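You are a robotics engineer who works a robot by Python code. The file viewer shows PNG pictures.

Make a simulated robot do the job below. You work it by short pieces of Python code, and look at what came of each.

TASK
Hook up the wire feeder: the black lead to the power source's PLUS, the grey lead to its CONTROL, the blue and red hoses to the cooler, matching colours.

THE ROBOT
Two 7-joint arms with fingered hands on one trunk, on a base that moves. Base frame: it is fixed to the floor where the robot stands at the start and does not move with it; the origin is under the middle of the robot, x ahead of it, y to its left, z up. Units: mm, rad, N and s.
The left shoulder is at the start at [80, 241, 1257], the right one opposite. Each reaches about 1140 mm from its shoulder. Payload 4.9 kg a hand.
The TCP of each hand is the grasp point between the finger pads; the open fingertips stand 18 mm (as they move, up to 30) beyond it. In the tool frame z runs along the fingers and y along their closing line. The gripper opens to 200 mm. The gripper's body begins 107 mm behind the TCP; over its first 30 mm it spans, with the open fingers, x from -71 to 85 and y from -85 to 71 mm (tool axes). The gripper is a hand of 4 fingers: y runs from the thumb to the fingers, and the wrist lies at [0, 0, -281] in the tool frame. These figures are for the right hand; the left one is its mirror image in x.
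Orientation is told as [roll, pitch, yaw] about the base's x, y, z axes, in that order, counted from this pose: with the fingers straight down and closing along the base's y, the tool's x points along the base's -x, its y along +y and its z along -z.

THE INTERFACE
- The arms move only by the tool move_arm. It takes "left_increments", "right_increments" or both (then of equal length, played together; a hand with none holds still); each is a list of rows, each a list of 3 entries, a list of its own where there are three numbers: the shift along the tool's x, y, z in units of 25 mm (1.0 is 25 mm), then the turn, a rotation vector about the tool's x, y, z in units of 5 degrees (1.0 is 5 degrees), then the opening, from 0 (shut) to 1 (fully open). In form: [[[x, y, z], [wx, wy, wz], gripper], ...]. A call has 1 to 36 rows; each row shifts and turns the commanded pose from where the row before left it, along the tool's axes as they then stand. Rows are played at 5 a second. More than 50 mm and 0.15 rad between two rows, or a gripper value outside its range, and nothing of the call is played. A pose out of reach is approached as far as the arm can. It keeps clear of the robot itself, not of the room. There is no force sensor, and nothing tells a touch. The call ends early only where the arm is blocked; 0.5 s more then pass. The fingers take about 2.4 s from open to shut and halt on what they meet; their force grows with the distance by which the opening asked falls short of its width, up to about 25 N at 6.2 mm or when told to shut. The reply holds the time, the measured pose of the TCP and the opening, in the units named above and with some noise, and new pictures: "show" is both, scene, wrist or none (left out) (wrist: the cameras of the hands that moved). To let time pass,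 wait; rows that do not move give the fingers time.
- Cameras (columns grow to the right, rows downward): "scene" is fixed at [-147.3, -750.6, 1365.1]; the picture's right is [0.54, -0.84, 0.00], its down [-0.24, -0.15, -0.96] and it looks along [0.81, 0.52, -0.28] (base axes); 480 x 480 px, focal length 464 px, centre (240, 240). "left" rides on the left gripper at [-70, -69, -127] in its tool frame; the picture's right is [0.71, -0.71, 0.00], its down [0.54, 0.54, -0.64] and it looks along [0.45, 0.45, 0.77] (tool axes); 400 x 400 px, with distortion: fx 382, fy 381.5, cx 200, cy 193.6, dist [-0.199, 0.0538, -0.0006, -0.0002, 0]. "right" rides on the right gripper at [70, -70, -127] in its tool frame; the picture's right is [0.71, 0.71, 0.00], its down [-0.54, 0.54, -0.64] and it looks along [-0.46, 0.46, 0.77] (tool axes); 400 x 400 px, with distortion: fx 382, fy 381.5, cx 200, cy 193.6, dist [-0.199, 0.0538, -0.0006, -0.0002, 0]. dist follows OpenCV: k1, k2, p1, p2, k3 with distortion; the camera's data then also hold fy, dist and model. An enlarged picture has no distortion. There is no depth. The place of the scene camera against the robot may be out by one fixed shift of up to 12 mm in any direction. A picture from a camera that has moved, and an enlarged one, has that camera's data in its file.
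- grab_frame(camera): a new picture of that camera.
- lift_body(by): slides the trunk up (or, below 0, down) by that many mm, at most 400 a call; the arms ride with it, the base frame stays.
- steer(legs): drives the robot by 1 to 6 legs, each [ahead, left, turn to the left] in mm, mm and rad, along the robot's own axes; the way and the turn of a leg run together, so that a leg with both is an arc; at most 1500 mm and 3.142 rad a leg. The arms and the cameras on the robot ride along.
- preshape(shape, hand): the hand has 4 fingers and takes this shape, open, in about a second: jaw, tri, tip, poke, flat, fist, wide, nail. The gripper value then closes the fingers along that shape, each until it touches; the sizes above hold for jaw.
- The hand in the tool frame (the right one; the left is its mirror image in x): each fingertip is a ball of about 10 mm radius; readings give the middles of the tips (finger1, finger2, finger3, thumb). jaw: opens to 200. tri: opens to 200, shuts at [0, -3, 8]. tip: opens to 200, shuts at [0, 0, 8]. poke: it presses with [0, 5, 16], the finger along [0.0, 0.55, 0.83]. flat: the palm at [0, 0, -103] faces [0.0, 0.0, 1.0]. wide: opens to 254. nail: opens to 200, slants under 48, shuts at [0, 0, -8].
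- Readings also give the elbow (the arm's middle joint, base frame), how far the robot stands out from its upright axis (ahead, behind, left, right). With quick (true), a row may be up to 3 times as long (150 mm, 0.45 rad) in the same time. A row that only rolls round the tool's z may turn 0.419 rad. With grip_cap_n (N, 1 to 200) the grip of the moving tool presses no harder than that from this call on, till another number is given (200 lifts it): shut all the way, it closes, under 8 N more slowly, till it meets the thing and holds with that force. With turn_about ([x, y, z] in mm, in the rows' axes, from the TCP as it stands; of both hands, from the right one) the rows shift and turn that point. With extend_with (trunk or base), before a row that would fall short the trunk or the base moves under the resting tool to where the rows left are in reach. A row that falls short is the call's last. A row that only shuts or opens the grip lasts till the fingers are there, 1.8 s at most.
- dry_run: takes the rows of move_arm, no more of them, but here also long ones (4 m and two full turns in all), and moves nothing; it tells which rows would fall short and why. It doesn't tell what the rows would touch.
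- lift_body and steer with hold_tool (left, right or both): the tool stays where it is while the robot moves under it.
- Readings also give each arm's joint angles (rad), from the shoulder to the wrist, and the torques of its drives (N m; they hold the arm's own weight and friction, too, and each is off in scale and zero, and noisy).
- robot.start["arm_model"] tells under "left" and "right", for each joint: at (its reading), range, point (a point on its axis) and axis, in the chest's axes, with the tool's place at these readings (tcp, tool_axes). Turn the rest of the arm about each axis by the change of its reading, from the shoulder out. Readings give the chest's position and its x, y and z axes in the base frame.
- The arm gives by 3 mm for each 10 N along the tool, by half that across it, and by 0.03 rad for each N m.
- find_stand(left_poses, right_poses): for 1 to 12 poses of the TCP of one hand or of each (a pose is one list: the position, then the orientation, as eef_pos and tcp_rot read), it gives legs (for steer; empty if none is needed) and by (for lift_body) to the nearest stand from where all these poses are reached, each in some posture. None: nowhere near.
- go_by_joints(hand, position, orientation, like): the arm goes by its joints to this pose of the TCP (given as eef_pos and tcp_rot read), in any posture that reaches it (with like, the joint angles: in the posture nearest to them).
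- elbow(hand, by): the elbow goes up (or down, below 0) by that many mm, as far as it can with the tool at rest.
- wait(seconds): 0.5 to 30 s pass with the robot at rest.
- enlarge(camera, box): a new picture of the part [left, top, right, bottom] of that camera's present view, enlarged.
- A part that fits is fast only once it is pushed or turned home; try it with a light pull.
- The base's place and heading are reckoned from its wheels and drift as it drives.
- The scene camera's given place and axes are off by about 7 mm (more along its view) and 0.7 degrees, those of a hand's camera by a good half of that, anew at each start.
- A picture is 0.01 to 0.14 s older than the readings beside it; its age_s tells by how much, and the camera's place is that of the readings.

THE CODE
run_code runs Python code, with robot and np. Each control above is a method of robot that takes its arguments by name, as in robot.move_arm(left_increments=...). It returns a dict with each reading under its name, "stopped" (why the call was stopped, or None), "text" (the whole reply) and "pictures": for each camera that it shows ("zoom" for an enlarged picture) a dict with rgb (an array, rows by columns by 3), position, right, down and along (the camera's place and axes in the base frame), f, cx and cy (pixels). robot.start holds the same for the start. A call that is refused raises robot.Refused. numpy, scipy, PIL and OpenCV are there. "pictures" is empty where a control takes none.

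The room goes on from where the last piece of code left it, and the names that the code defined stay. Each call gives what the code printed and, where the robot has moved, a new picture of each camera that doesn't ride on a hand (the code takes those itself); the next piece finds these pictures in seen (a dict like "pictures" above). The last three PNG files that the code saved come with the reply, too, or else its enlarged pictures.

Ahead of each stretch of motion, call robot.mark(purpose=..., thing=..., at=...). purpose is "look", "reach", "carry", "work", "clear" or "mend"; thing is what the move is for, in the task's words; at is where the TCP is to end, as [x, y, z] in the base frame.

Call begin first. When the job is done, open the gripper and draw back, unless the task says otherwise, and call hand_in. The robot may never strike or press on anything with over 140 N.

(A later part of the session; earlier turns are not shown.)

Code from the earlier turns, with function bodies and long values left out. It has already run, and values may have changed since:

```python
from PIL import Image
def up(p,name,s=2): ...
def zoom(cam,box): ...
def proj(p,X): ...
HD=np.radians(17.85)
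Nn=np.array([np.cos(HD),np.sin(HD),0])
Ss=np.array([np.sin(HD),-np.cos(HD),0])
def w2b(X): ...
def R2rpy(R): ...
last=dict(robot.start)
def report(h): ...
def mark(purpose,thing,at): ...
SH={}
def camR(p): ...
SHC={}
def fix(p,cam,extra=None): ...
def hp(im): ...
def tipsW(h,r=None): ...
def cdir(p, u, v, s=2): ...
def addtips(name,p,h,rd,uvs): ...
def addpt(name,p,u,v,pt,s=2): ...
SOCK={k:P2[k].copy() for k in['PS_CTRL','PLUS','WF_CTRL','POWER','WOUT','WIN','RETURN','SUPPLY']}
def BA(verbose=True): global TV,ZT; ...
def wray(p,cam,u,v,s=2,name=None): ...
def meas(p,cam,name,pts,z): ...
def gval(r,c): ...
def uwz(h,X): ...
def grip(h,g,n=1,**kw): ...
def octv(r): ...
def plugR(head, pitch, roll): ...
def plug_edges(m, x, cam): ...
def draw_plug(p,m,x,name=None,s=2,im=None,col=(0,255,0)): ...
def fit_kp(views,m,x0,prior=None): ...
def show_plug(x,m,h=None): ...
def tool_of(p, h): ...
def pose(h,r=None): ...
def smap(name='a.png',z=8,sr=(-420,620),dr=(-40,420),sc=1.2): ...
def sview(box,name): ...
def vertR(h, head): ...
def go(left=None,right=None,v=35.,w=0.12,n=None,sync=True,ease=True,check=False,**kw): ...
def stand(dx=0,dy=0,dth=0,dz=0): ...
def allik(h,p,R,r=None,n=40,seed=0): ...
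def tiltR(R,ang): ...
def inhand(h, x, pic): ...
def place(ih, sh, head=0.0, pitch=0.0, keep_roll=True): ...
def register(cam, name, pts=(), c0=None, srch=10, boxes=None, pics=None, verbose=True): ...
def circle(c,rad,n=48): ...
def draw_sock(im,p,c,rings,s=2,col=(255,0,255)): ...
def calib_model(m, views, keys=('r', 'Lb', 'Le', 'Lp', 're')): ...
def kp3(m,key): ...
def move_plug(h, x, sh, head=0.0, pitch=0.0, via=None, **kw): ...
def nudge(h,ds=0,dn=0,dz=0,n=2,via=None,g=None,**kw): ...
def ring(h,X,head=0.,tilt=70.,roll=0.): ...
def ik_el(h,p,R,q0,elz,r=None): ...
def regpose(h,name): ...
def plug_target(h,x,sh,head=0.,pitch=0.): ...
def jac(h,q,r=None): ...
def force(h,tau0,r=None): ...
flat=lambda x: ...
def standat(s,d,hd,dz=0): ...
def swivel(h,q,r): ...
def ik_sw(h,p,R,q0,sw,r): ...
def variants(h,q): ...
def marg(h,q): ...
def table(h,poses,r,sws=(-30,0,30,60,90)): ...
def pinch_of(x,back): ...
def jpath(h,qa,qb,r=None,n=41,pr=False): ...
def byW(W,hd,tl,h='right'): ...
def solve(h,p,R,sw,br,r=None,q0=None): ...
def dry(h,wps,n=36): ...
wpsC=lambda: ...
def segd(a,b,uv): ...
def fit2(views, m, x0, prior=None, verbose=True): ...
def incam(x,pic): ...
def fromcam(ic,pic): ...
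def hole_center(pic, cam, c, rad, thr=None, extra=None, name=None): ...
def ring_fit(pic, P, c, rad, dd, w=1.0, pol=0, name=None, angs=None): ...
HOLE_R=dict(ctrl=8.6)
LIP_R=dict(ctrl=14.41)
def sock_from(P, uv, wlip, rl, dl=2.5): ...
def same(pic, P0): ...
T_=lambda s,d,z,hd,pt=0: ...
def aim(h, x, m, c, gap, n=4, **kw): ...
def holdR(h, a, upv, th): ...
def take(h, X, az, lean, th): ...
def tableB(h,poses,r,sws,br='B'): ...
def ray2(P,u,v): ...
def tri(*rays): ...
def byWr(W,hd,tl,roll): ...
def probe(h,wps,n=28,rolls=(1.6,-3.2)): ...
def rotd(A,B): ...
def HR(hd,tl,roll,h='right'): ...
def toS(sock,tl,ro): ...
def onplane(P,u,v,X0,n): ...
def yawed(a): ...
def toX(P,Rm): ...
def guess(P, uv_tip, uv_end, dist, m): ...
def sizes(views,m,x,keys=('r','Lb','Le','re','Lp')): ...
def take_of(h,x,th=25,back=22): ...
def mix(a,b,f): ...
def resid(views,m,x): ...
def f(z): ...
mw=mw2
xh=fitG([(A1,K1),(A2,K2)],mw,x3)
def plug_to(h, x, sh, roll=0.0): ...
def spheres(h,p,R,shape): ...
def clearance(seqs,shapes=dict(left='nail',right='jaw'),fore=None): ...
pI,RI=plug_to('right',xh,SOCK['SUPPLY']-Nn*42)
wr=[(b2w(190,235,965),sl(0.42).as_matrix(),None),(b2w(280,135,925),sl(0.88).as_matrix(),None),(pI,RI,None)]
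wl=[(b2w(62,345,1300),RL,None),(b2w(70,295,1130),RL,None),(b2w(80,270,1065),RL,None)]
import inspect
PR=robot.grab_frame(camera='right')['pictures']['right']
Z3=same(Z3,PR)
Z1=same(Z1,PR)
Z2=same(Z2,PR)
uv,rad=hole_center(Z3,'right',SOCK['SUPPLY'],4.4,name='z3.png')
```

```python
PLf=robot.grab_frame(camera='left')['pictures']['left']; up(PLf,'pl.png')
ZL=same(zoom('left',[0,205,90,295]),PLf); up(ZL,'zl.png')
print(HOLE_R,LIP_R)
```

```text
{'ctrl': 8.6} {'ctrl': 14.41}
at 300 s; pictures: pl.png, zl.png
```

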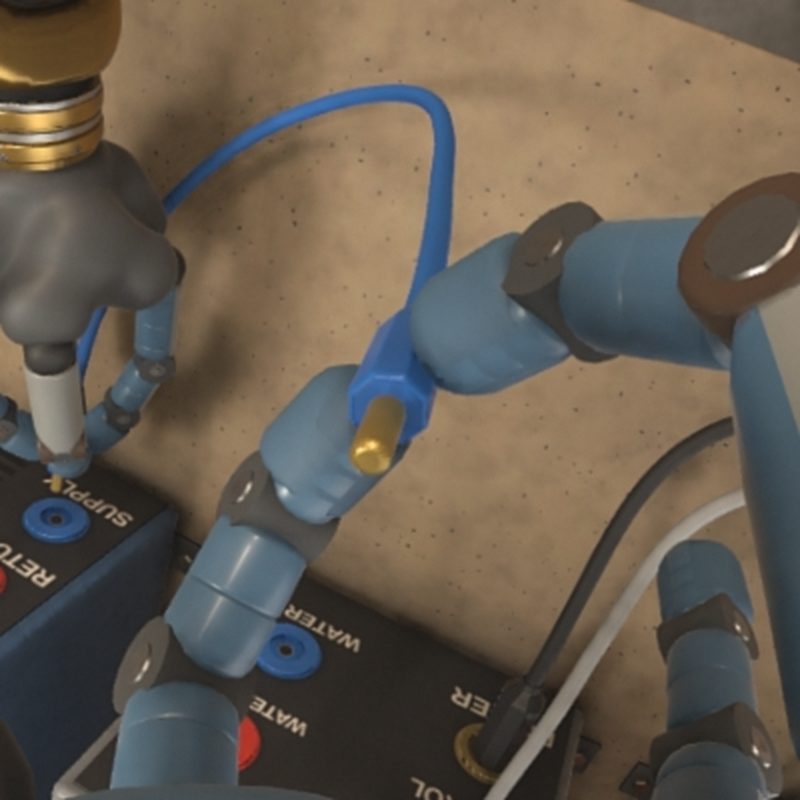

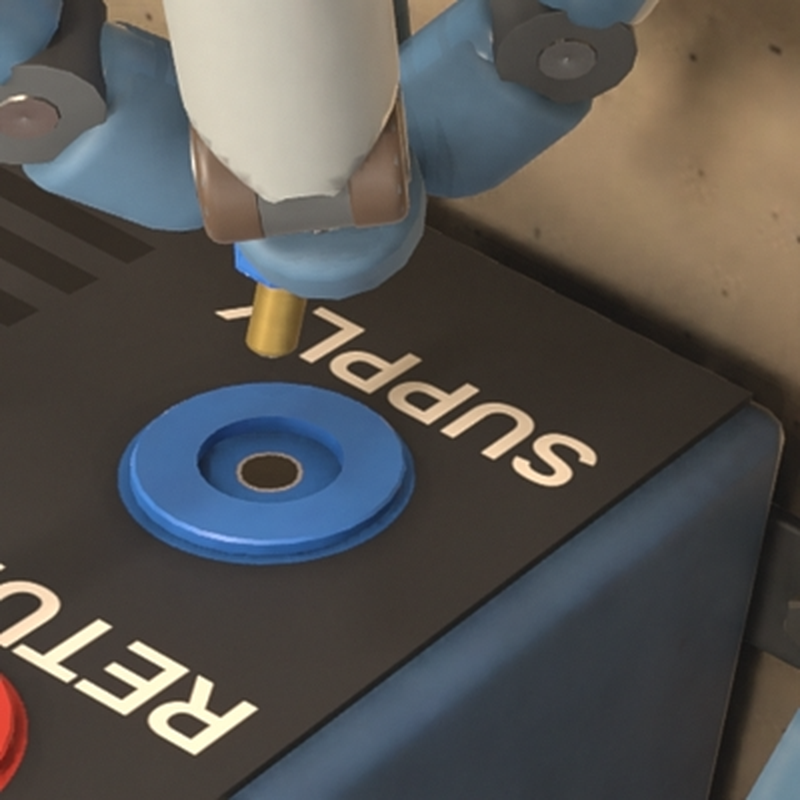

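```python
def reg1(cam,name,pic,sockname,rad=4.15):
    Pz=pic; uv,r_=hole_center(Pz,cam,SOCK[sockname],rad)
    register(cam,name,pts=[(cdir(Pz,*uv),SOCK[sockname])])
    return uv
uvR=reg1('right','rs1',Z3,'SUPPLY'); uvL=reg1('left','ls1',ZL,'SUPPLY')
def rp(pic,name): return fix(same(pic,SH[name]['pics'][0]),SH[name]['cam'],SHC[name])
A1,A2,AL=rp(Z1,'rs1'),rp(Z2,'rs1'),rp(ZL,'ls1')
K1=dict(t=(433,87),pL=(345,220),pR=(514,220),s7=(342,301),s0=(492,306),s6=(236,375))
K2=dict(e7=(317,449),e0=(430,452),e6=(245,486),e1=(504,495),e5=(245,541),e2=(502,548))
KL=dict(pL=(252,312),pR=(303,320))
x0=np.r_[SOCK['SUPPLY']-Nn*42,HD,0,0]
xa=fitG([(A1,K1),(A2,K2)],mw,x0); show_plug(xa,mw,'right')
xb=fitG([(A1,K1),(A2,K2),(AL,KL)],mw,x0); show_plug(xb,mw,'right')
im=draw_plug(AL,mw,xa,col=(255,0,0)); draw_plug(AL,mw,xb,'zl.png',im=im); draw_plug(A1,mw,xb,'z1.png'); draw_plug(A2,mw,xb,'z2.png')
print(w2b(SOCK['SUPPLY']))
```

```text
hole seen at offset (s,z) [0.29, -1.35] radius 4.15 inliers 72
rs1 0 matches; corr [-0.3 -0.9 -0.3] [ 0.03 -0.01 -0.  ] sd [0.44, 0.58, 1.18] rms 0.28
hole seen at offset (s,z) [0.51, -0.49] radius 3.9 inliers 72
ls1 367 matches; corr [ 0.1 -0.  -0.8] [-0.06  0.04  0.04] sd [0.42, 0.41, 0.15] rms 0.3
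rms 1.53 sd [0.3 0.1 0.4] [0.4 0.3 0.1] res [0, 0, 0, 2, -2, 2, 2, 1, 0, -2, 0, 0, -2, 1, -4, 0, 2, 0, 0, -1, 3, 1]
shoulder(b) [299.9  41.2 896.6] tip(b) [300.8  24.4 897.4] head/pitch/roll [-3.1  2.7 -0.4]
  angle to tool z 19.1 tips in plug axes (nose,right,up): [array([-22.5,  11.1,   9.9]), array([-29.1,   9.9, -11.8]), array([-29.5, -10.3,  -8.8]), array([-23.2, -10.6,   9.5])]
rms 1.5 sd [0.2 0.1 0.2] [0.4 0.2 0.1] res [1, 0, 0, 2, -2, 1, 2, 0, 0, -2, 0, 0, -2, 0, -4, 0, 3, 0, 0, -1, 3, 1, 0, 0]
shoulder(b) [299.9  41.3 896.8] tip(b) [300.8  24.5 897.6] head/pitch/roll [-3.1  2.6 -0.4]
  angle to tool z 19.0 tips in plug axes (nose,right,up): [array([-22.4,  11.1,   9.7]), array([-28.9,   9.9, -12. ]), array([-29.3, -10.3,  -9. ]), array([-23.1, -10.7,   9.3])]
[300.1  -0.9 895.4]
at 300 s; pictures: zl.png, z1.png, z2.png
```

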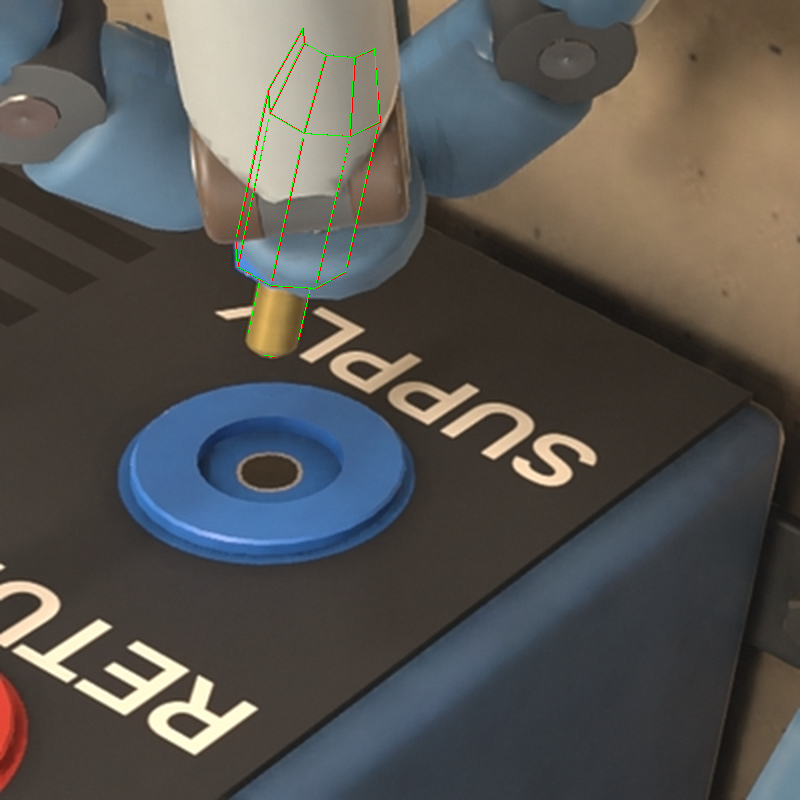

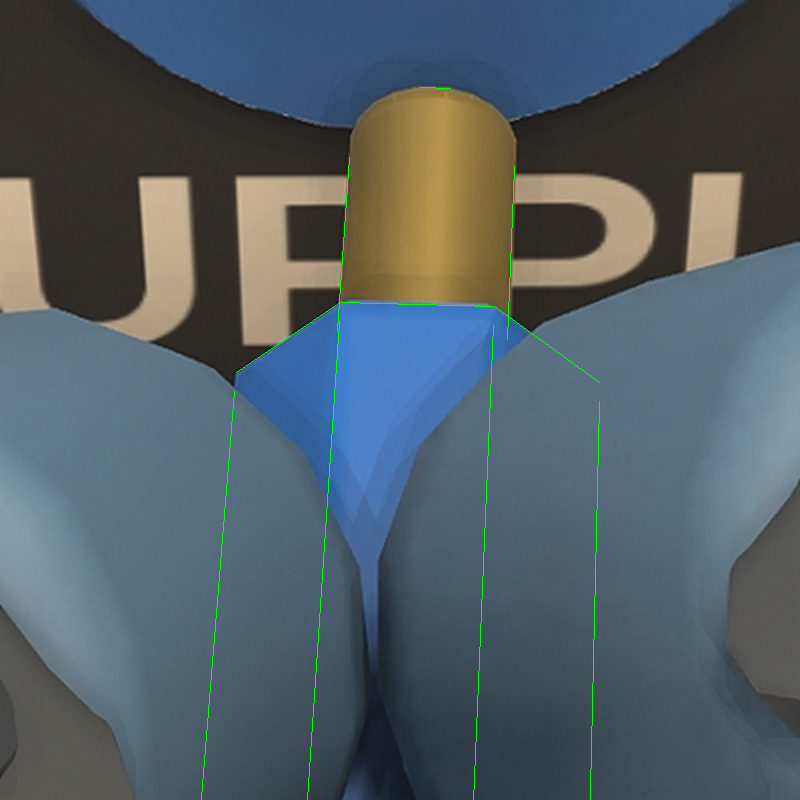

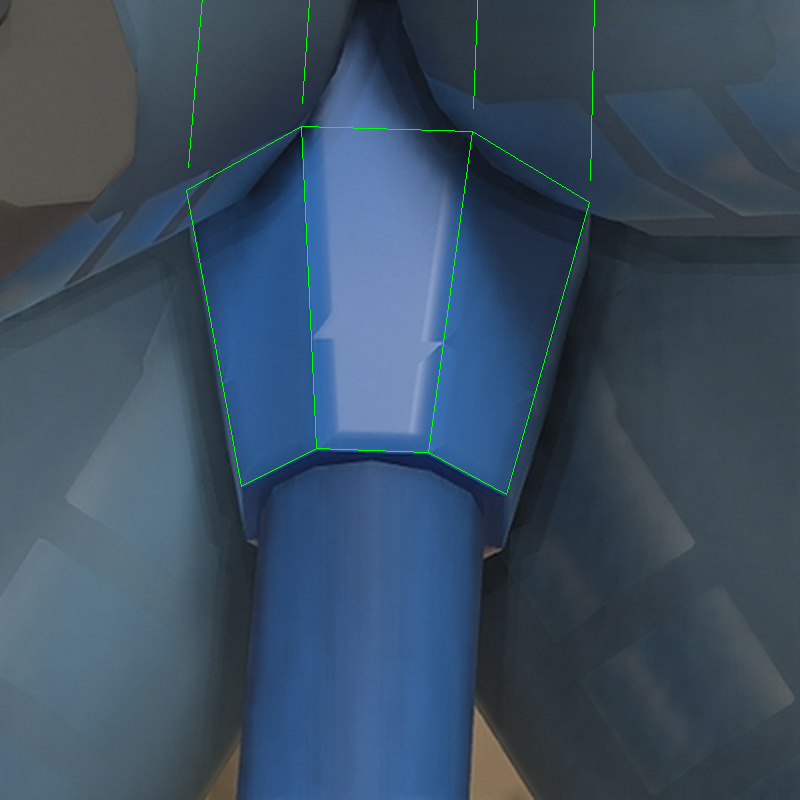

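```python
RAMP=3.
regpose('right','rs1'); ICa=incam(xb,A1)
mark('carry','blue hose plug to the cooler SUPPLY',pose('right')[0]+Nn*21)
aim('right',xb,mw,SOCK['SUPPLY'],3.5,n=5,grip_cap_n=12)
def look2(sock,boxR=(160,62,245,147),boxL=(0,215,80,295)):
    global Z1,Z2,Z3,ZL,PR
    PR=robot.grab_frame(camera='right')['pictures']['right']
    Z1=same(zoom('right',[165,95,235,165]),PR); Z2=same(zoom('right',[165,160,235,230]),PR); Z3=same(zoom('right',boxR),PR)
    ZL=zoom('left',boxL)
    up(Z3,'z3.png'); up(Z1,'z1.png'); up(ZL,'zl.png')
look2('SUPPLY')
```

```text
right tcp(b) [299.2  53.7 897.5] err(s,d,z) [-0.7  1.5 -1.3] rot err [0.35 0.13 0.12] grip 10.1 
  tips [[16.0, 0.8, 7.7], [0.8, 16.3, 7.7], [-14.0, 0.5, 7.4], [0.2, -14.2, 8.1]] 
  q [1.152, 1.279, -1.874, 1.625, -0.033, -0.202, -2.576] tau [1.39, 39.46, 12.27, 6.45, -0.3, 0.02, -0.33] elbow(b) [ 369.8  713.6 1117. ]
t 301.8 5 rows []
at 302 s; pictures: scene, z3.png, z1.png, zl.png
```

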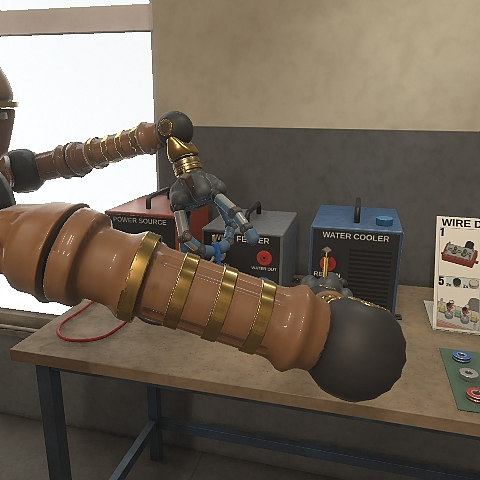

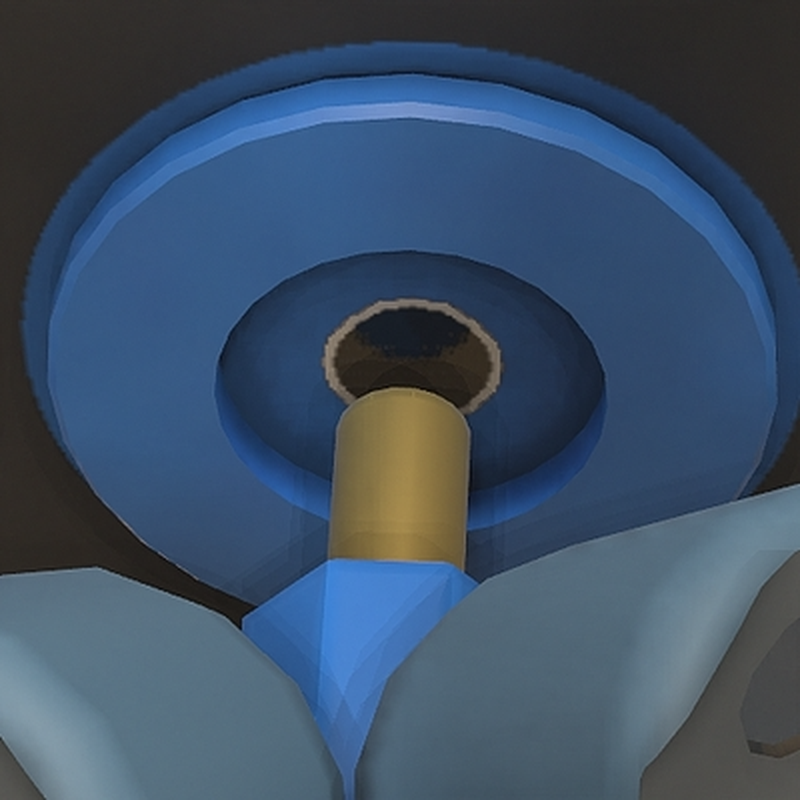

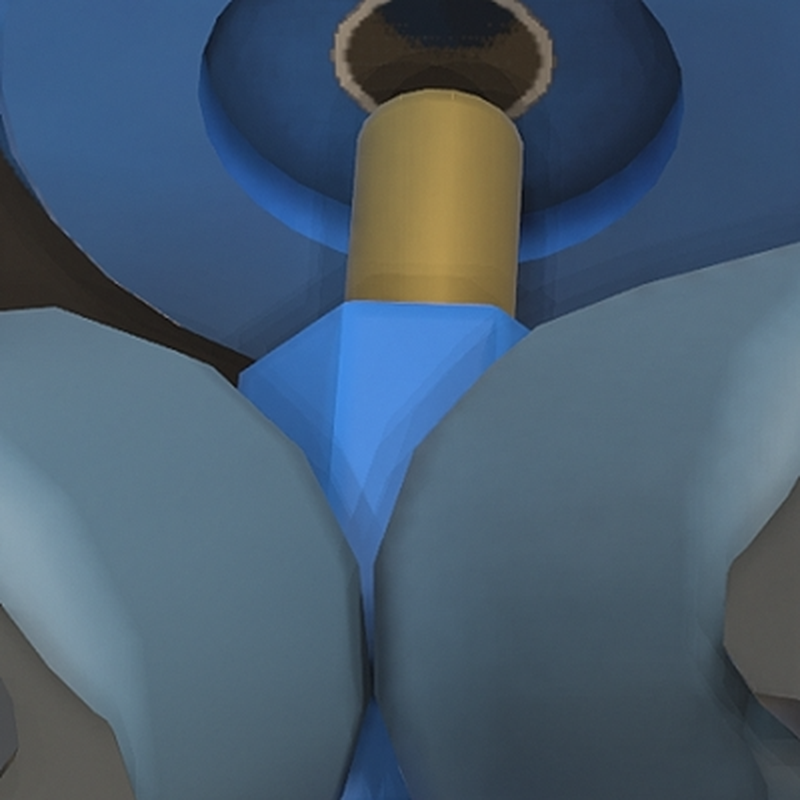

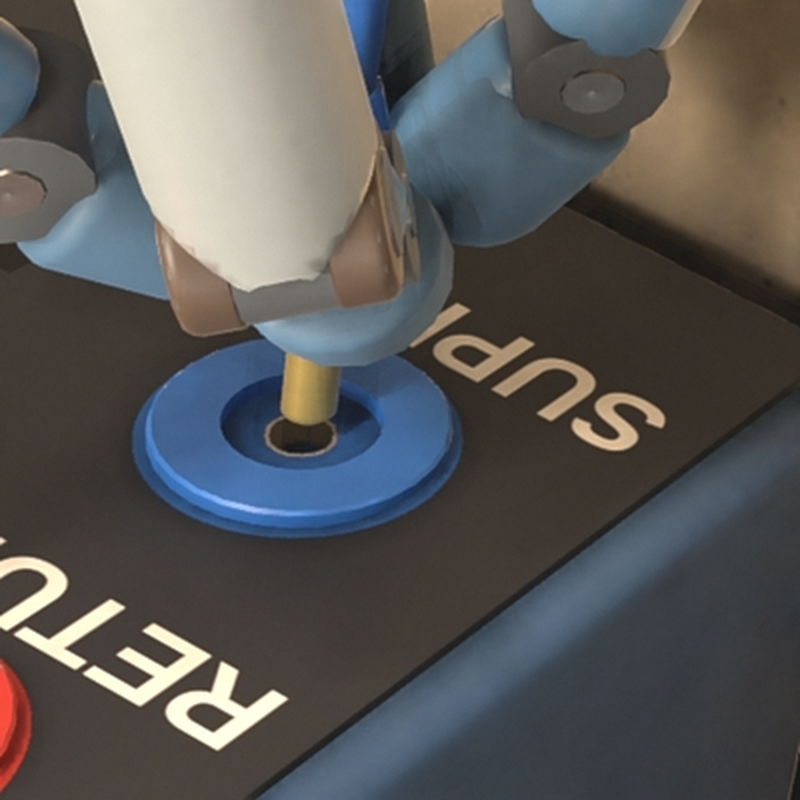

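```python
def reg2(cam,name,pic,sockname,angs=None,rl=10.55):
    # tie the view to the recess lip (upper arc and sides are enough)
    P=fix(pic,cam); c=SOCK[sockname]
    s=ring_fit(pic,P,c,rl,2.5,w=2.0,angs=angs); s=ring_fit(pic,P,c+s[0]*Ss+[0,0,s[1]],s[2],2.5,w=0.6,angs=angs)+np.r_[s[:2],0]
    X=c-Nn*2.5+s[0]*Ss+[0,0,s[1]]; uv=proj(P,X)*2
    im=Image.fromarray(np.asarray(pic['rgb']).astype('uint8')).resize((800,800),Image.LANCZOS); draw_sock(im,P,X+Nn*2.5,[(s[2],2.5),(4.15,0),(4.8,0)]); im.save(name+'.png')
    return uv,s
uv,s=reg2('right','rs2',Z3,'SUPPLY'); print(uv,s)
uv2,s2=reg2('left','ls2',ZL,'SUPPLY',rl=10.2); print(uv2,s2)
up(Z2,'z2.png')
```

```text
ring 10.55 2.5 offset [0.29, -1.53] r 10.58 inl 73 / 90
ring 10.584893963894455 2.5 offset [0.0, -0.01] r 10.59 inl 81 / 90
[410.6 400.2] [ 0.3 -1.5 10.6]
ring 10.2 2.5 offset [0.64, -0.63] r 10.4 inl 61 / 90
ring 10.399788127648884 2.5 offset [0.02, 0.03] r 10.38 inl 64 / 90
[302.5 420.6] [ 0.7 -0.6 10.4]
at 302 s; pictures: rs2.png, ls2.png, z2.png
```

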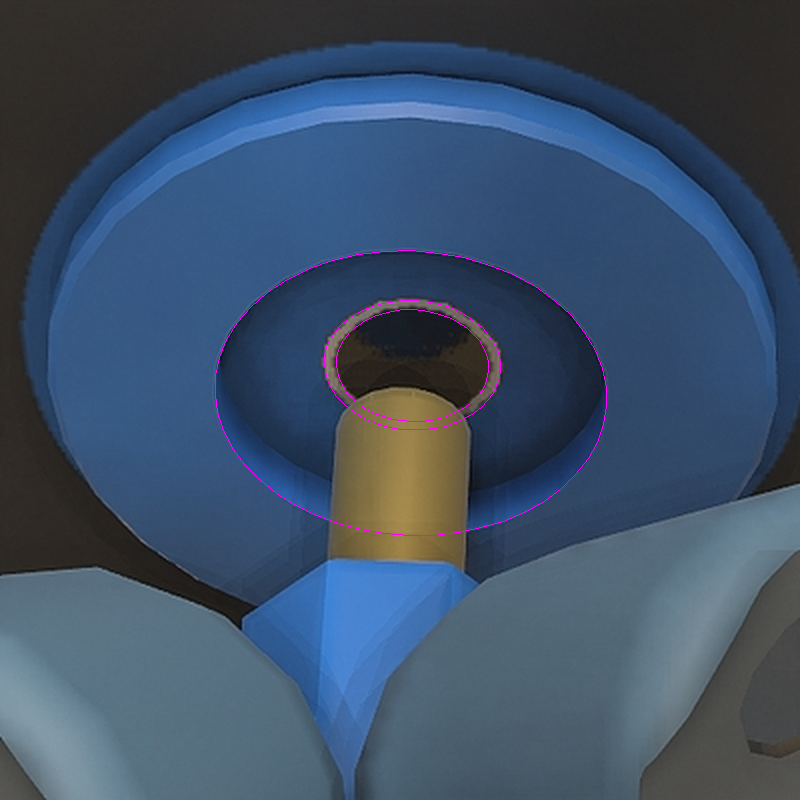

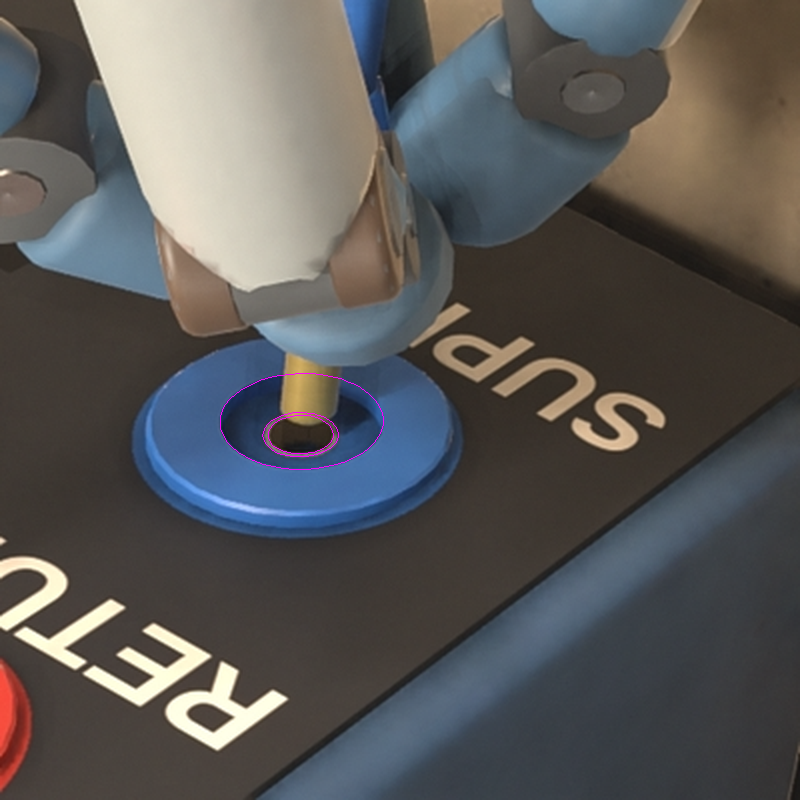

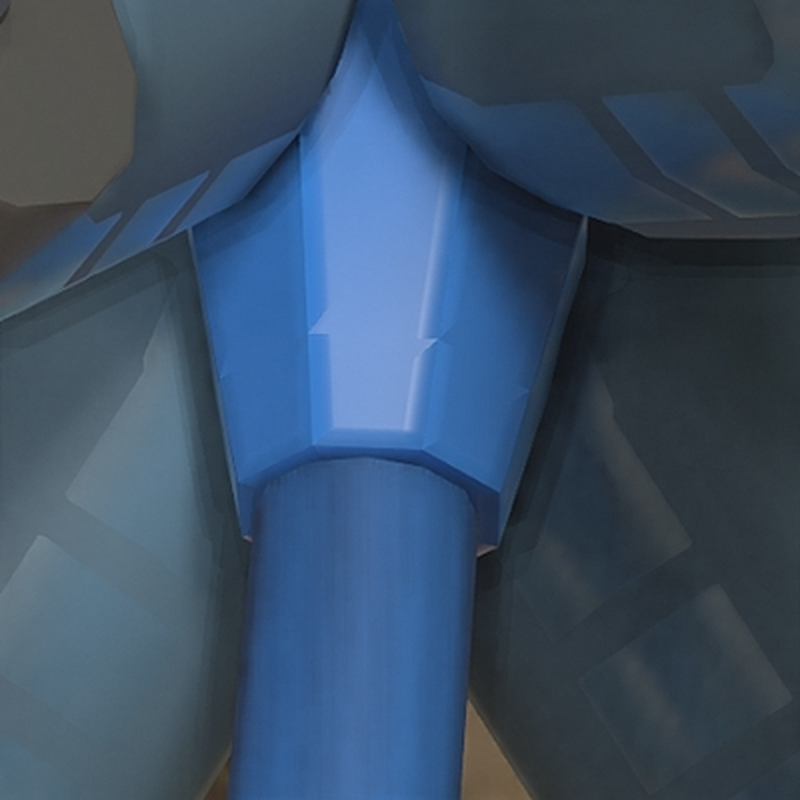

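```python
c=SOCK['SUPPLY']
register('right','rs2',pts=[(cdir(Z3,*uv),c-Nn*2.5)]); register('left','ls2',pts=[(cdir(ZL,*uv2),c-Nn*2.5)])
A1,A2,AL=rp(Z1,'rs2'),rp(Z2,'rs2'),rp(ZL,'ls2')
K1=dict(t=(437,90),pL=(351,220),pR=(519,220),s7=(345,301),s0=(496,306),s6=(239,374))
K2=dict(e7=(311,445),e0=(424,450),e6=(239,483),e1=(498,492),e5=(240,537),e2=(497,546))
KL=dict(pL=(283,385),pR=(339,388))
x0=np.r_[c-Nn*21,HD,0,0]
xa=fitG([(A1,K1),(A2,K2)],mw,x0); show_plug(xa,mw,'right')
xb=fitG([(A1,K1),(A2,K2),(AL,KL)],mw,x0); show_plug(xb,mw,'right')
im=draw_plug(AL,mw,xa,col=(255,0,0)); draw_plug(AL,mw,xb,'zl.png',im=im); print(w2b(c))
```

```text
rs2 0 matches; corr [-0.3 -1.  -0.2] [ 0.03 -0.01 -0.  ] sd [0.41, 0.51, 1.19] rms 0.31
ls2 412 matches; corr [ 0.1  0.  -0.9] [-0.06  0.05  0.04] sd [0.42, 0.41, 0.16] rms 0.27
rms 1.49 sd [0.3 0.1 0.4] [0.4 0.3 0.1] res [2, -1, 0, 2, -2, 2, 1, 2, 0, -1, 0, 0, -2, -1, -3, -1, 2, 0, 0, 0, 2, 1]
shoulder(b) [300.   19.4 894.6] tip(b) [300.    2.5 894.6] head/pitch/roll [-0.3 -0.3 -0.3]
  angle to tool z 18.8 tips in plug axes (nose,right,up): [array([-23. ,  10.9,  10.2]), array([-29.9,  11.1, -10.4]), array([-31. , -10.5,  -9.3]), array([-23.8, -10.9,   9.8])]
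rms 1.45 sd [0.2 0.1 0.2] [0.3 0.2 0.1] res [3, -1, 0, 1, -2, 2, 1, 1, 0, -1, 0, 0, -2, -1, -3, -1, 3, 0, 0, 0, 3, 1, 0, 0]
shoulder(b) [300.   19.5 894.8] tip(b) [300.1   2.6 894.7] head/pitch/roll [-0.3 -0.3 -0.3]
  angle to tool z 18.7 tips in plug axes (nose,right,up): [array([-22.9,  10.8,  10. ]), array([-29.7,  11.1, -10.6]), array([-30.9, -10.5,  -9.5]), array([-23.7, -10.9,   9.7])]
[300.1  -0.9 895.4]
at 309 s; pictures: zl.png
```

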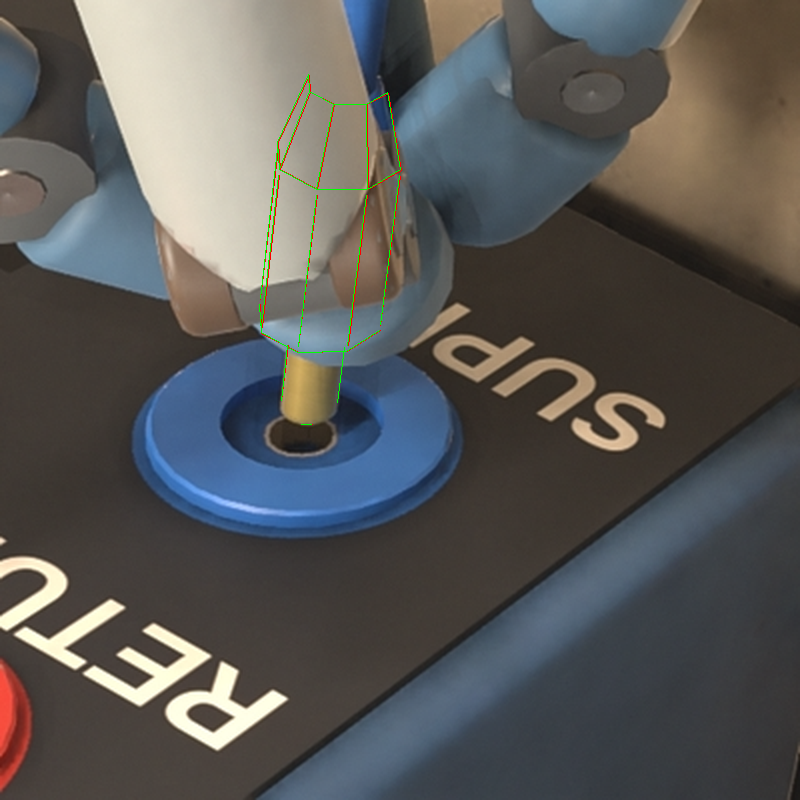

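```python
tau0=np.array(last['right_joint torques'])
mark('work','press the blue hose plug into the cooler SUPPLY',pose('right')[0]+Nn*20)
nudge('right',0,14,0.8,n=4,via=(0,1.5,0.8)); force('right',tau0)
look2('SUPPLY',boxR=(160,80,245,165))
```

```text
right tcp(b) [300.   41.5 898.9] err(s,d,z) [ 0.1  3.4 -0.7] rot err [0.38 0.28 0.12] grip 11.4 
  tips [[16.0, 0.8, 7.7], [-0.2, 14.7, 6.9], [-12.3, -1.3, 7.5], [0.2, -14.2, 8.1]] 
  q [1.122, 1.286, -1.869, 1.595, -0.028, -0.199, -2.566] tau [0.27, 41.68, 13.52, 5.66, -0.36, 0.05, -0.3] elbow(b) [ 367.2  700.9 1121.3]
t 310.3 4 rows []
hand pushes with (s,n,z) N [0.8 4.  0.9] resid [-0.4  1.3 -0.4 -0.3  0.1  0.2  0. ]
at 311 s; pictures: scene, z3.png, z1.png, zl.png
```

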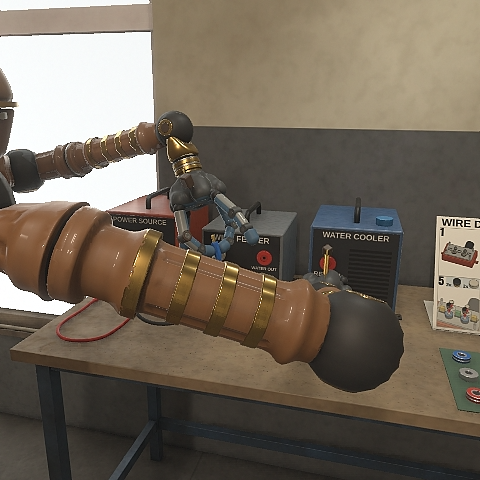

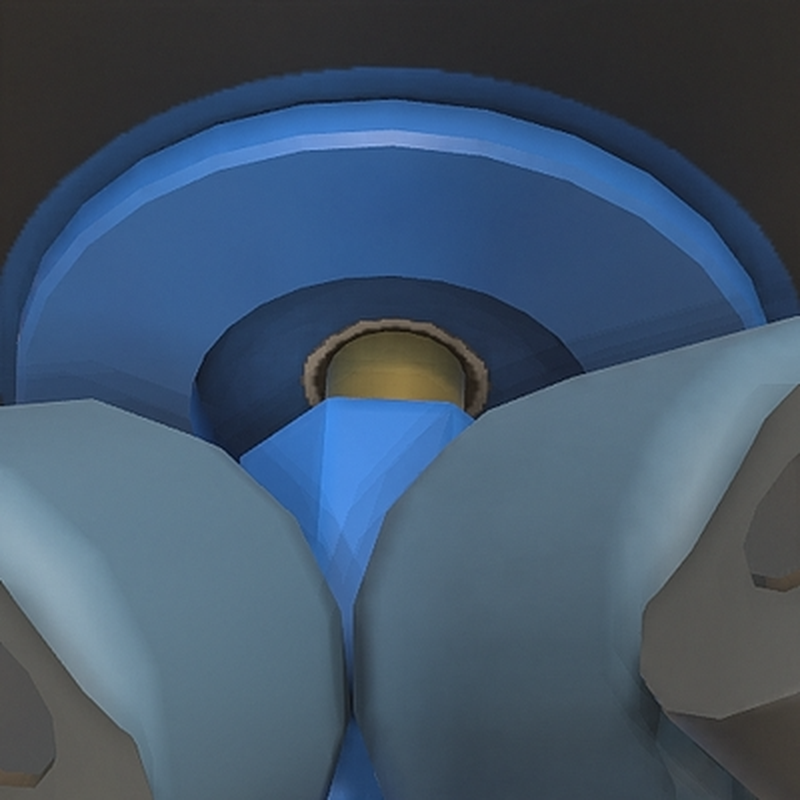

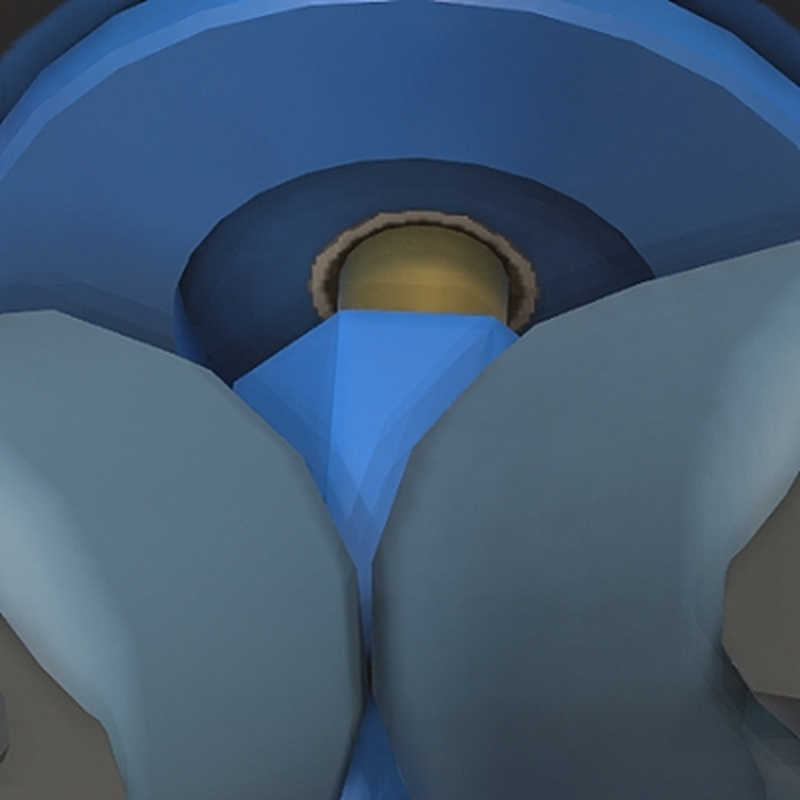

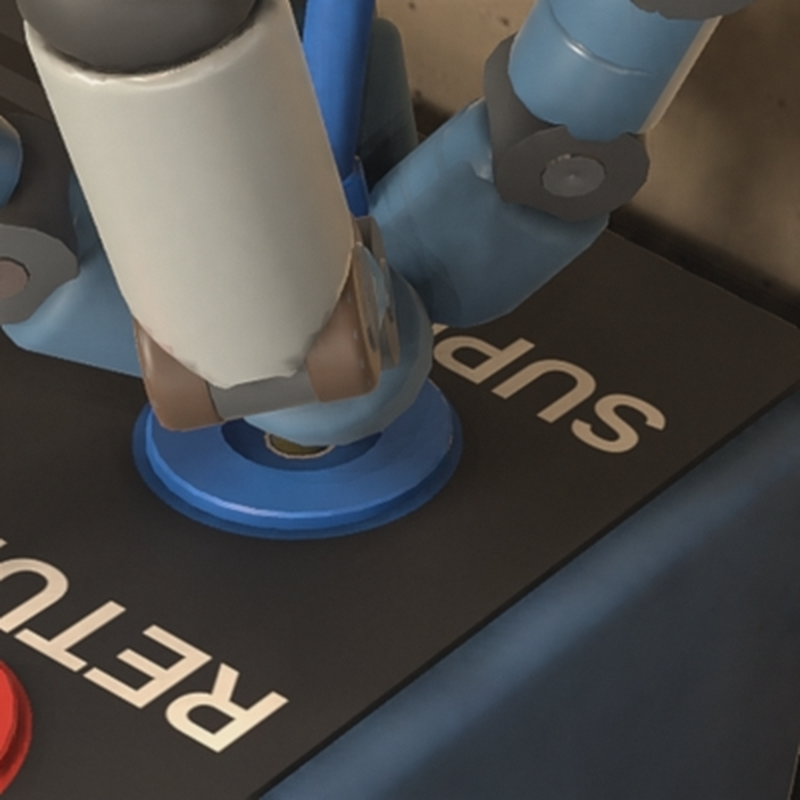

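```python
nudge('right',0,13,0,n=4,grip_cap_n=20); force('right',tau0)
look2('SUPPLY',boxR=(160,80,245,165))
```

```text
right tcp(b) [300.4  32.2 898.7] err(s,d,z) [ 0.5  7.1 -0.9] rot err [0.32 0.24 0.21] grip 11.8 
  tips [[14.2, 0.6, 6.2], [-0.9, 15.2, 7.8], [-14.1, -0.8, 8.2], [-0.6, -12.4, 6.8]] 
  q [1.098, 1.286, -1.864, 1.564, -0.028, -0.188, -2.559] tau [-1.18, 43.02, 15.87, 3.05, -0.62, -0.5, -0.32] elbow(b) [ 362.2  692.9 1119.1]
t 315.3 4 rows []
hand pushes with (s,n,z) N [ 3.7 14.7  0. ] resid [-0.3  1.4 -0.5 -0.7 -0.   0.4  0. ]
at 316 s; pictures: scene, z3.png, z1.png, zl.png
```

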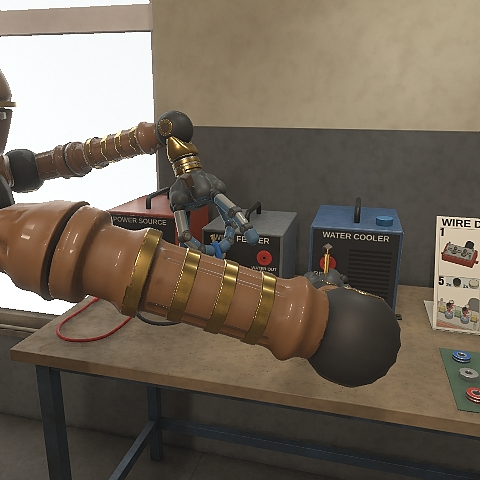

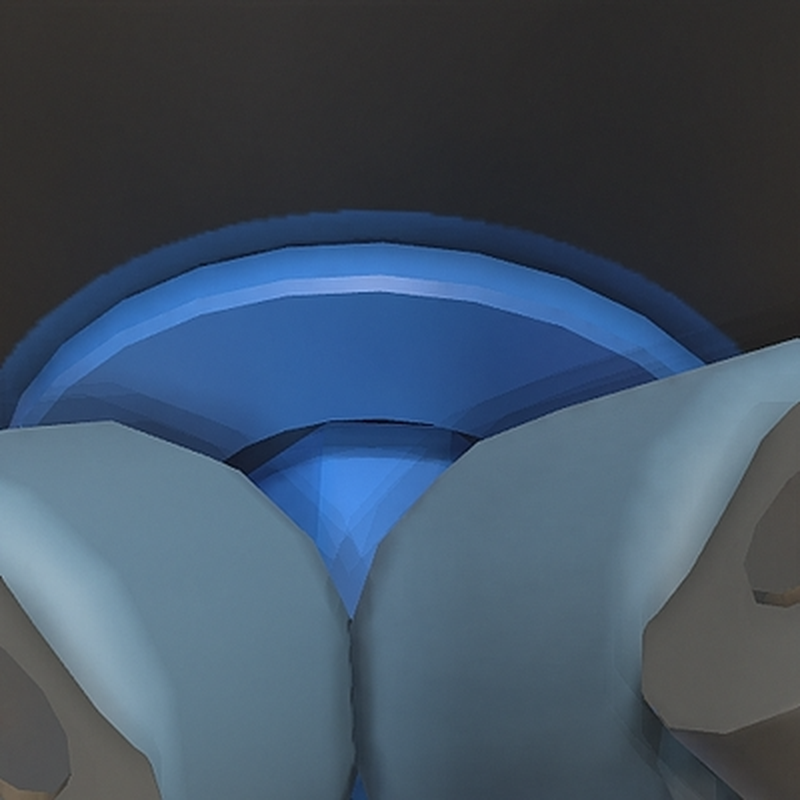

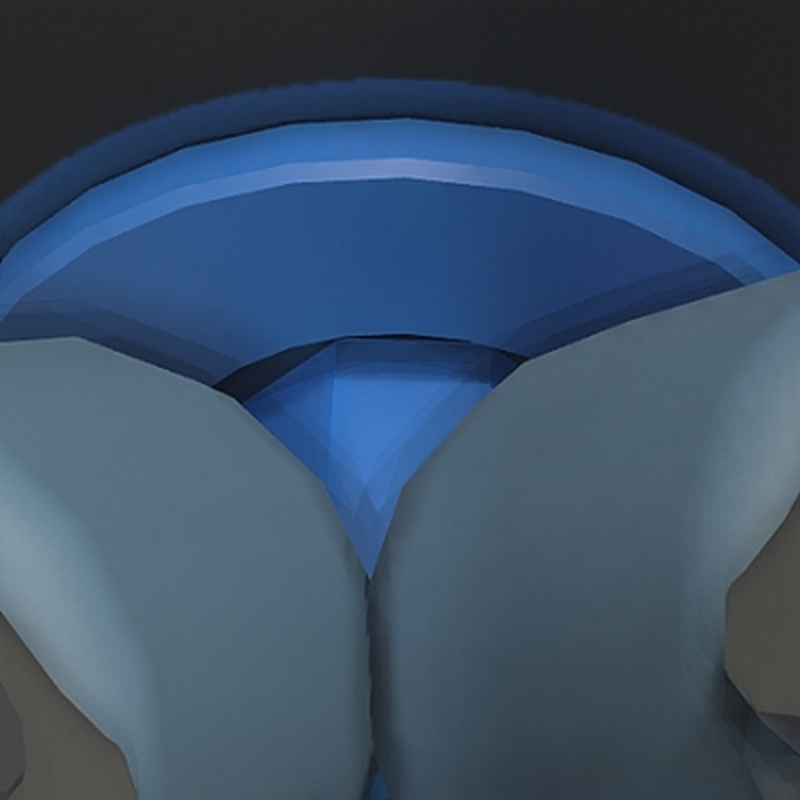

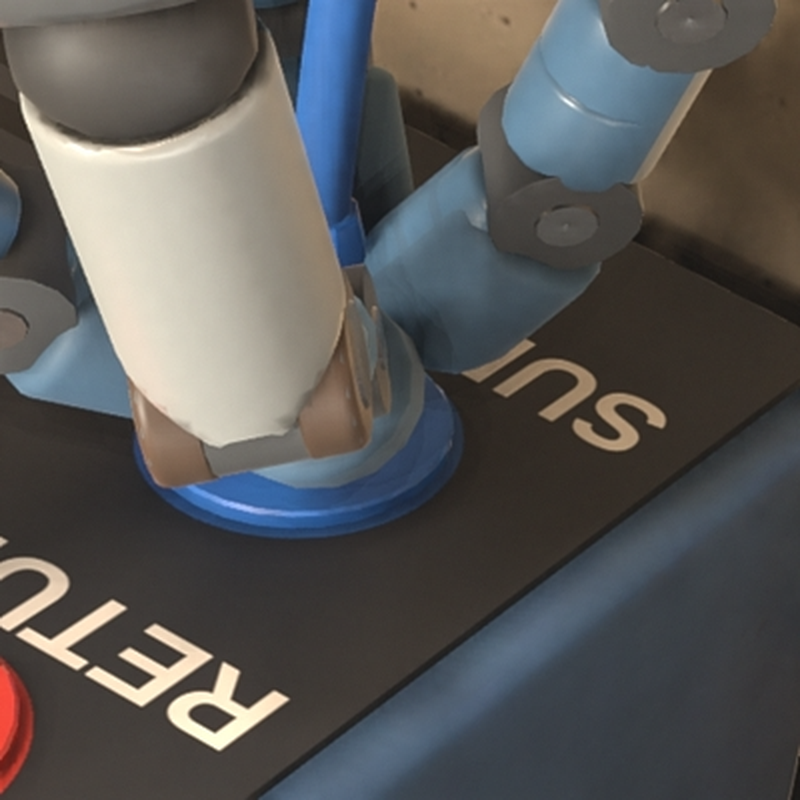

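```python
def gap_of(cam,pic,sockname,uv_lip,uv_sh,zsh=6.84):
    P=fix(pic,cam); c=SOCK[sockname]; L=c-Nn*2.5+[0,0,10.58]
    d1=camR(P)@cdir(P,*uv_lip); dist=(L-P['position'])@d1; o=L-d1*dist
    d2=camR(P)@cdir(P,*uv_sh); t=(c[2]+zsh-o[2])/d2[2]; X=o+d2*t
    print('gap',round(float((c-X)@Nn),2),'view elevation',round(float(np.degrees(np.arcsin(-d1[2]))),1))
gap_of('right',Z1,'SUPPLY',(412,333),(412,340))
```

```text
gap -0.47 view elevation 48.2
at 316 s; pictures: none, as the robot has not moved
```

```python
nudge('right',-0.3,3,0,n=1); force('right',tau0)
Zp=zoom('right',[165,95,235,165])
mark('work','light pull on the blue hose plug in SUPPLY',pose('right')[0])
nudge('right',0,-13.5,0,n=3); force('right',tau0)
look2('SUPPLY',boxR=(160,80,245,165)); up(Zp,'z3.png')
```

```text
right tcp(b) [300.7  31.1 898.8] err(s,d,z) [ 1.1  9.  -0.8] rot err [0.34 0.21 0.17] grip 12.3 
  tips [[13.9, 1.2, 6.0], [-0.9, 15.0, 6.7], [-14.4, 0.5, 7.9], [-0.6, -12.4, 6.8]] 
  q [1.093, 1.288, -1.864, 1.559, -0.026, -0.188, -2.555] tau [-3.41, 45.87, 17.91, 2.61, -0.77, -0.72, -0.24] elbow(b) [ 364.5  689.3 1121.5]
t 319.6 1 rows []
hand pushes with (s,n,z) N [ 4.7 21.7  1.2] resid [-0.8  3.  -1.  -0.6  0.   0.3  0.1]
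right tcp(b) [299.3  31.7 898.1] err(s,d,z) [-0.3 -3.9 -1.6] rot err [0.35 0.14 0.05] grip 11.6 
  tips [[15.2, 0.2, 6.6], [-0.4, 15.5, 7.5], [-12.6, -0.3, 7.8], [-0.6, -12.4, 6.8]] 
  q [1.108, 1.283, -1.864, 1.576, -0.037, -0.197, -2.555] tau [1.33, 39.4, 11.56, 7.76, -0.15, 0.65, -0.34] elbow(b) [ 362.5  694.9 1117.5]
t 320.7 3 rows []
hand pushes with (s,n,z) N [-1.8 -4.1  1. ] resid [-0.1  0.4 -0.1 -0.2  0.1  0.1 -0. ]
at 321 s; pictures: scene, z1.png, zl.png, z3.png
```

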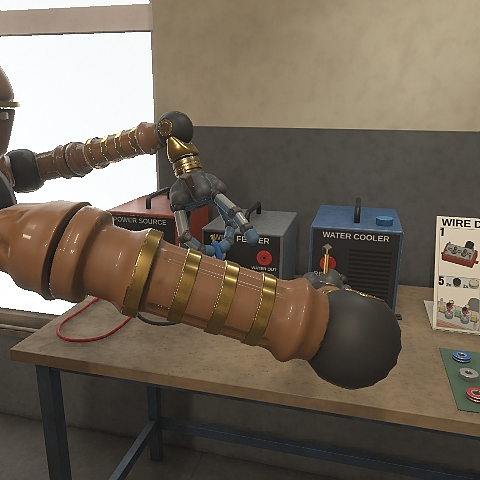

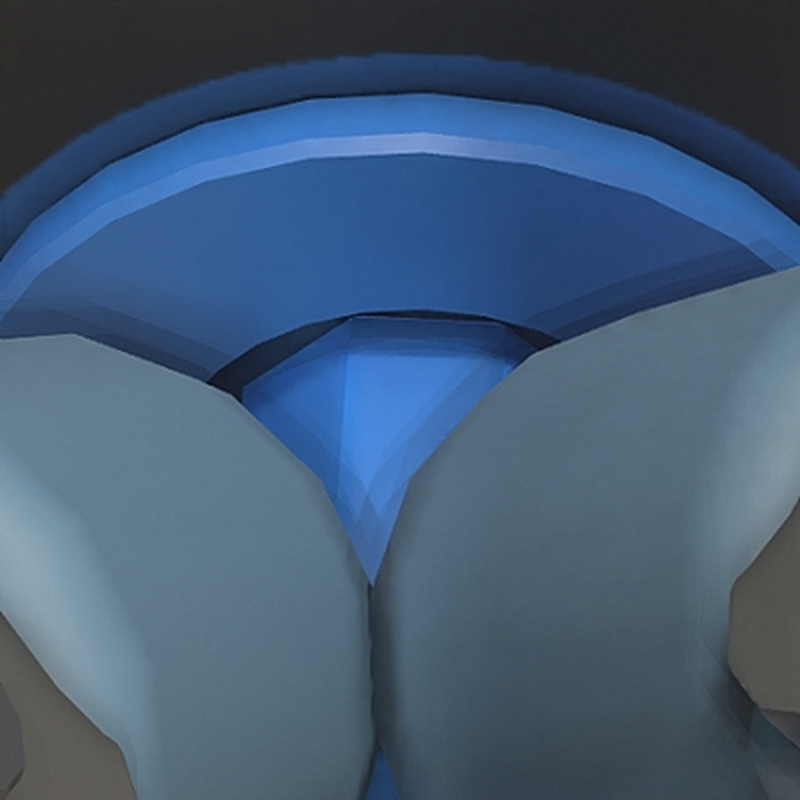

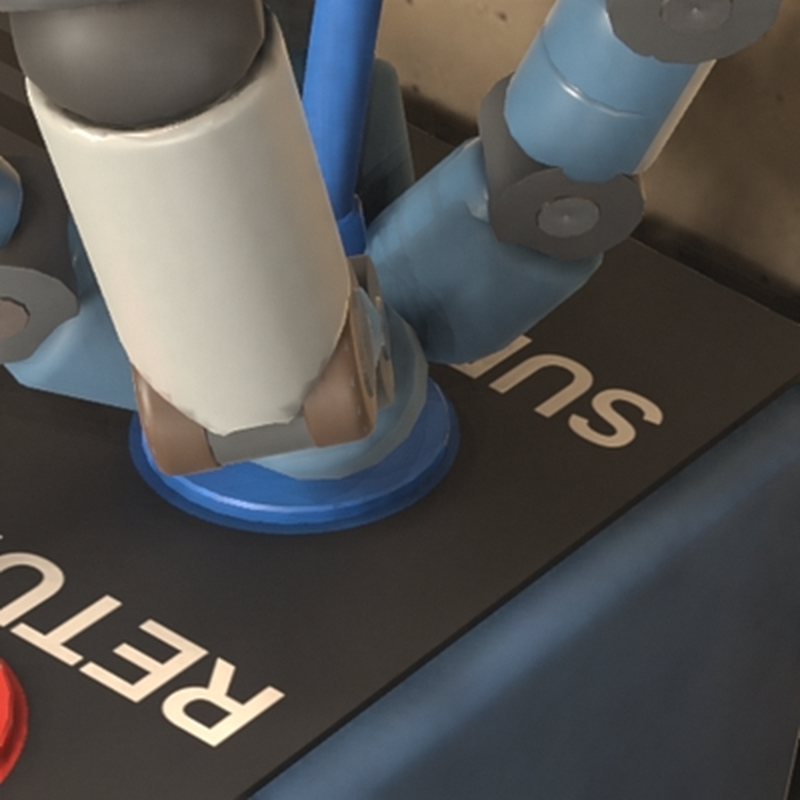

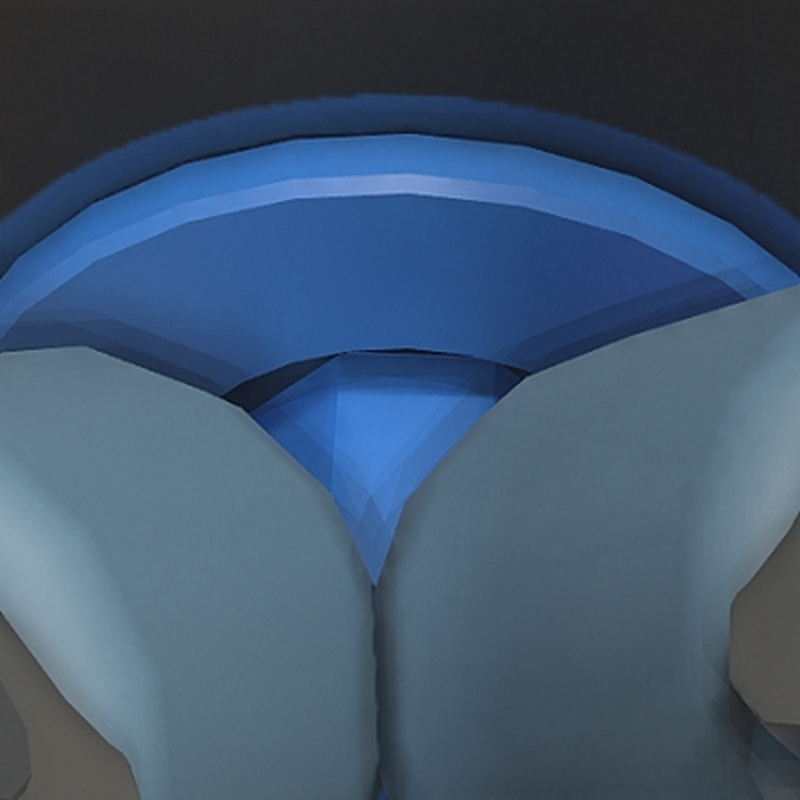

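```python
PLf=robot.grab_frame(camera='left')['pictures']['left']
ZB=same(zoom('left',[150,135,260,245]),PLf); up(ZB,'zb.png'); up(PLf,'pl.png')
report('left'); print([w2b(t) for t in tipsW('left')])
am=robot.start['arm_model']['left']; print(am)
```

```text
left tcp(b) [  79.9  269.5 1063.6] err(s,d,z) [-0.1 -0.5 -1.4] rot err [-0.02  0.04 -0.01] grip 8.9 
  tips [[-115.1, -0.4, 5.9], [-0.4, 15.2, -7.4], [115.1, 0.1, 5.2], [0.8, -13.5, -8.4]] 
  q [0.243, 1.436, -1.302, 1.646, -1.508, 1.4, -1.976] tau [3.64, 42.42, 24.05, -1.56, 0.79, -0.29, 0.13] elbow(b) [-439.2  209.3 1209.4]
[array([ 169.4,  321.5, 1111.8]), array([  83.7,  254.3, 1070.5]), array([  -7.4,  219.3, 1005.7]), array([  68.1,  278.5, 1070.7])]
{'at': [0.6065, 1.99317, -1.31947, 1.5591, -1.14214, 1.8031, -0.51295], 'range': [[-1.8675, 1.8675], [-1.15192, 2.16421], [-2.56563, 2.56563], [0.03491, 2.56563], [-2.86234, 2.86234], [-2.00713, 2.00713], [-3.00197, 3.00197]], 'point': [[73.6, 242.0, 110.6], [74.1, 241.9, 0.3], [174.4, 311.7, 55.7], [427.8, 439.3, 194.5], [521.4, 349.2, 242.5], [655.0, 111.3, 308.3], [655.5, 111.3, 238.3]], 'axis': [[-0.0047, 0.0008, 1.0], [0.57, -0.8216, 0.0033], [-0.7475, -0.5202, -0.413], [0.4722, 0.0213, -0.8813], [-0.476, 0.8476, -0.2346], [0.8711, 0.4911, 0.0069], [-0.0082, 0.0006, 1.0]], 'slides': [False, False, False, False, False, False, False], 'tcp': [657.3, 111.2, 27.6], 'tool_axes': [[-1.0, -0.0003, -0.0082], [-0.0003, 1.0, -0.0006], [0.0082, -0.0006, -1.0]]}
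at 326 s; pictures: zb.png, pl.png
```

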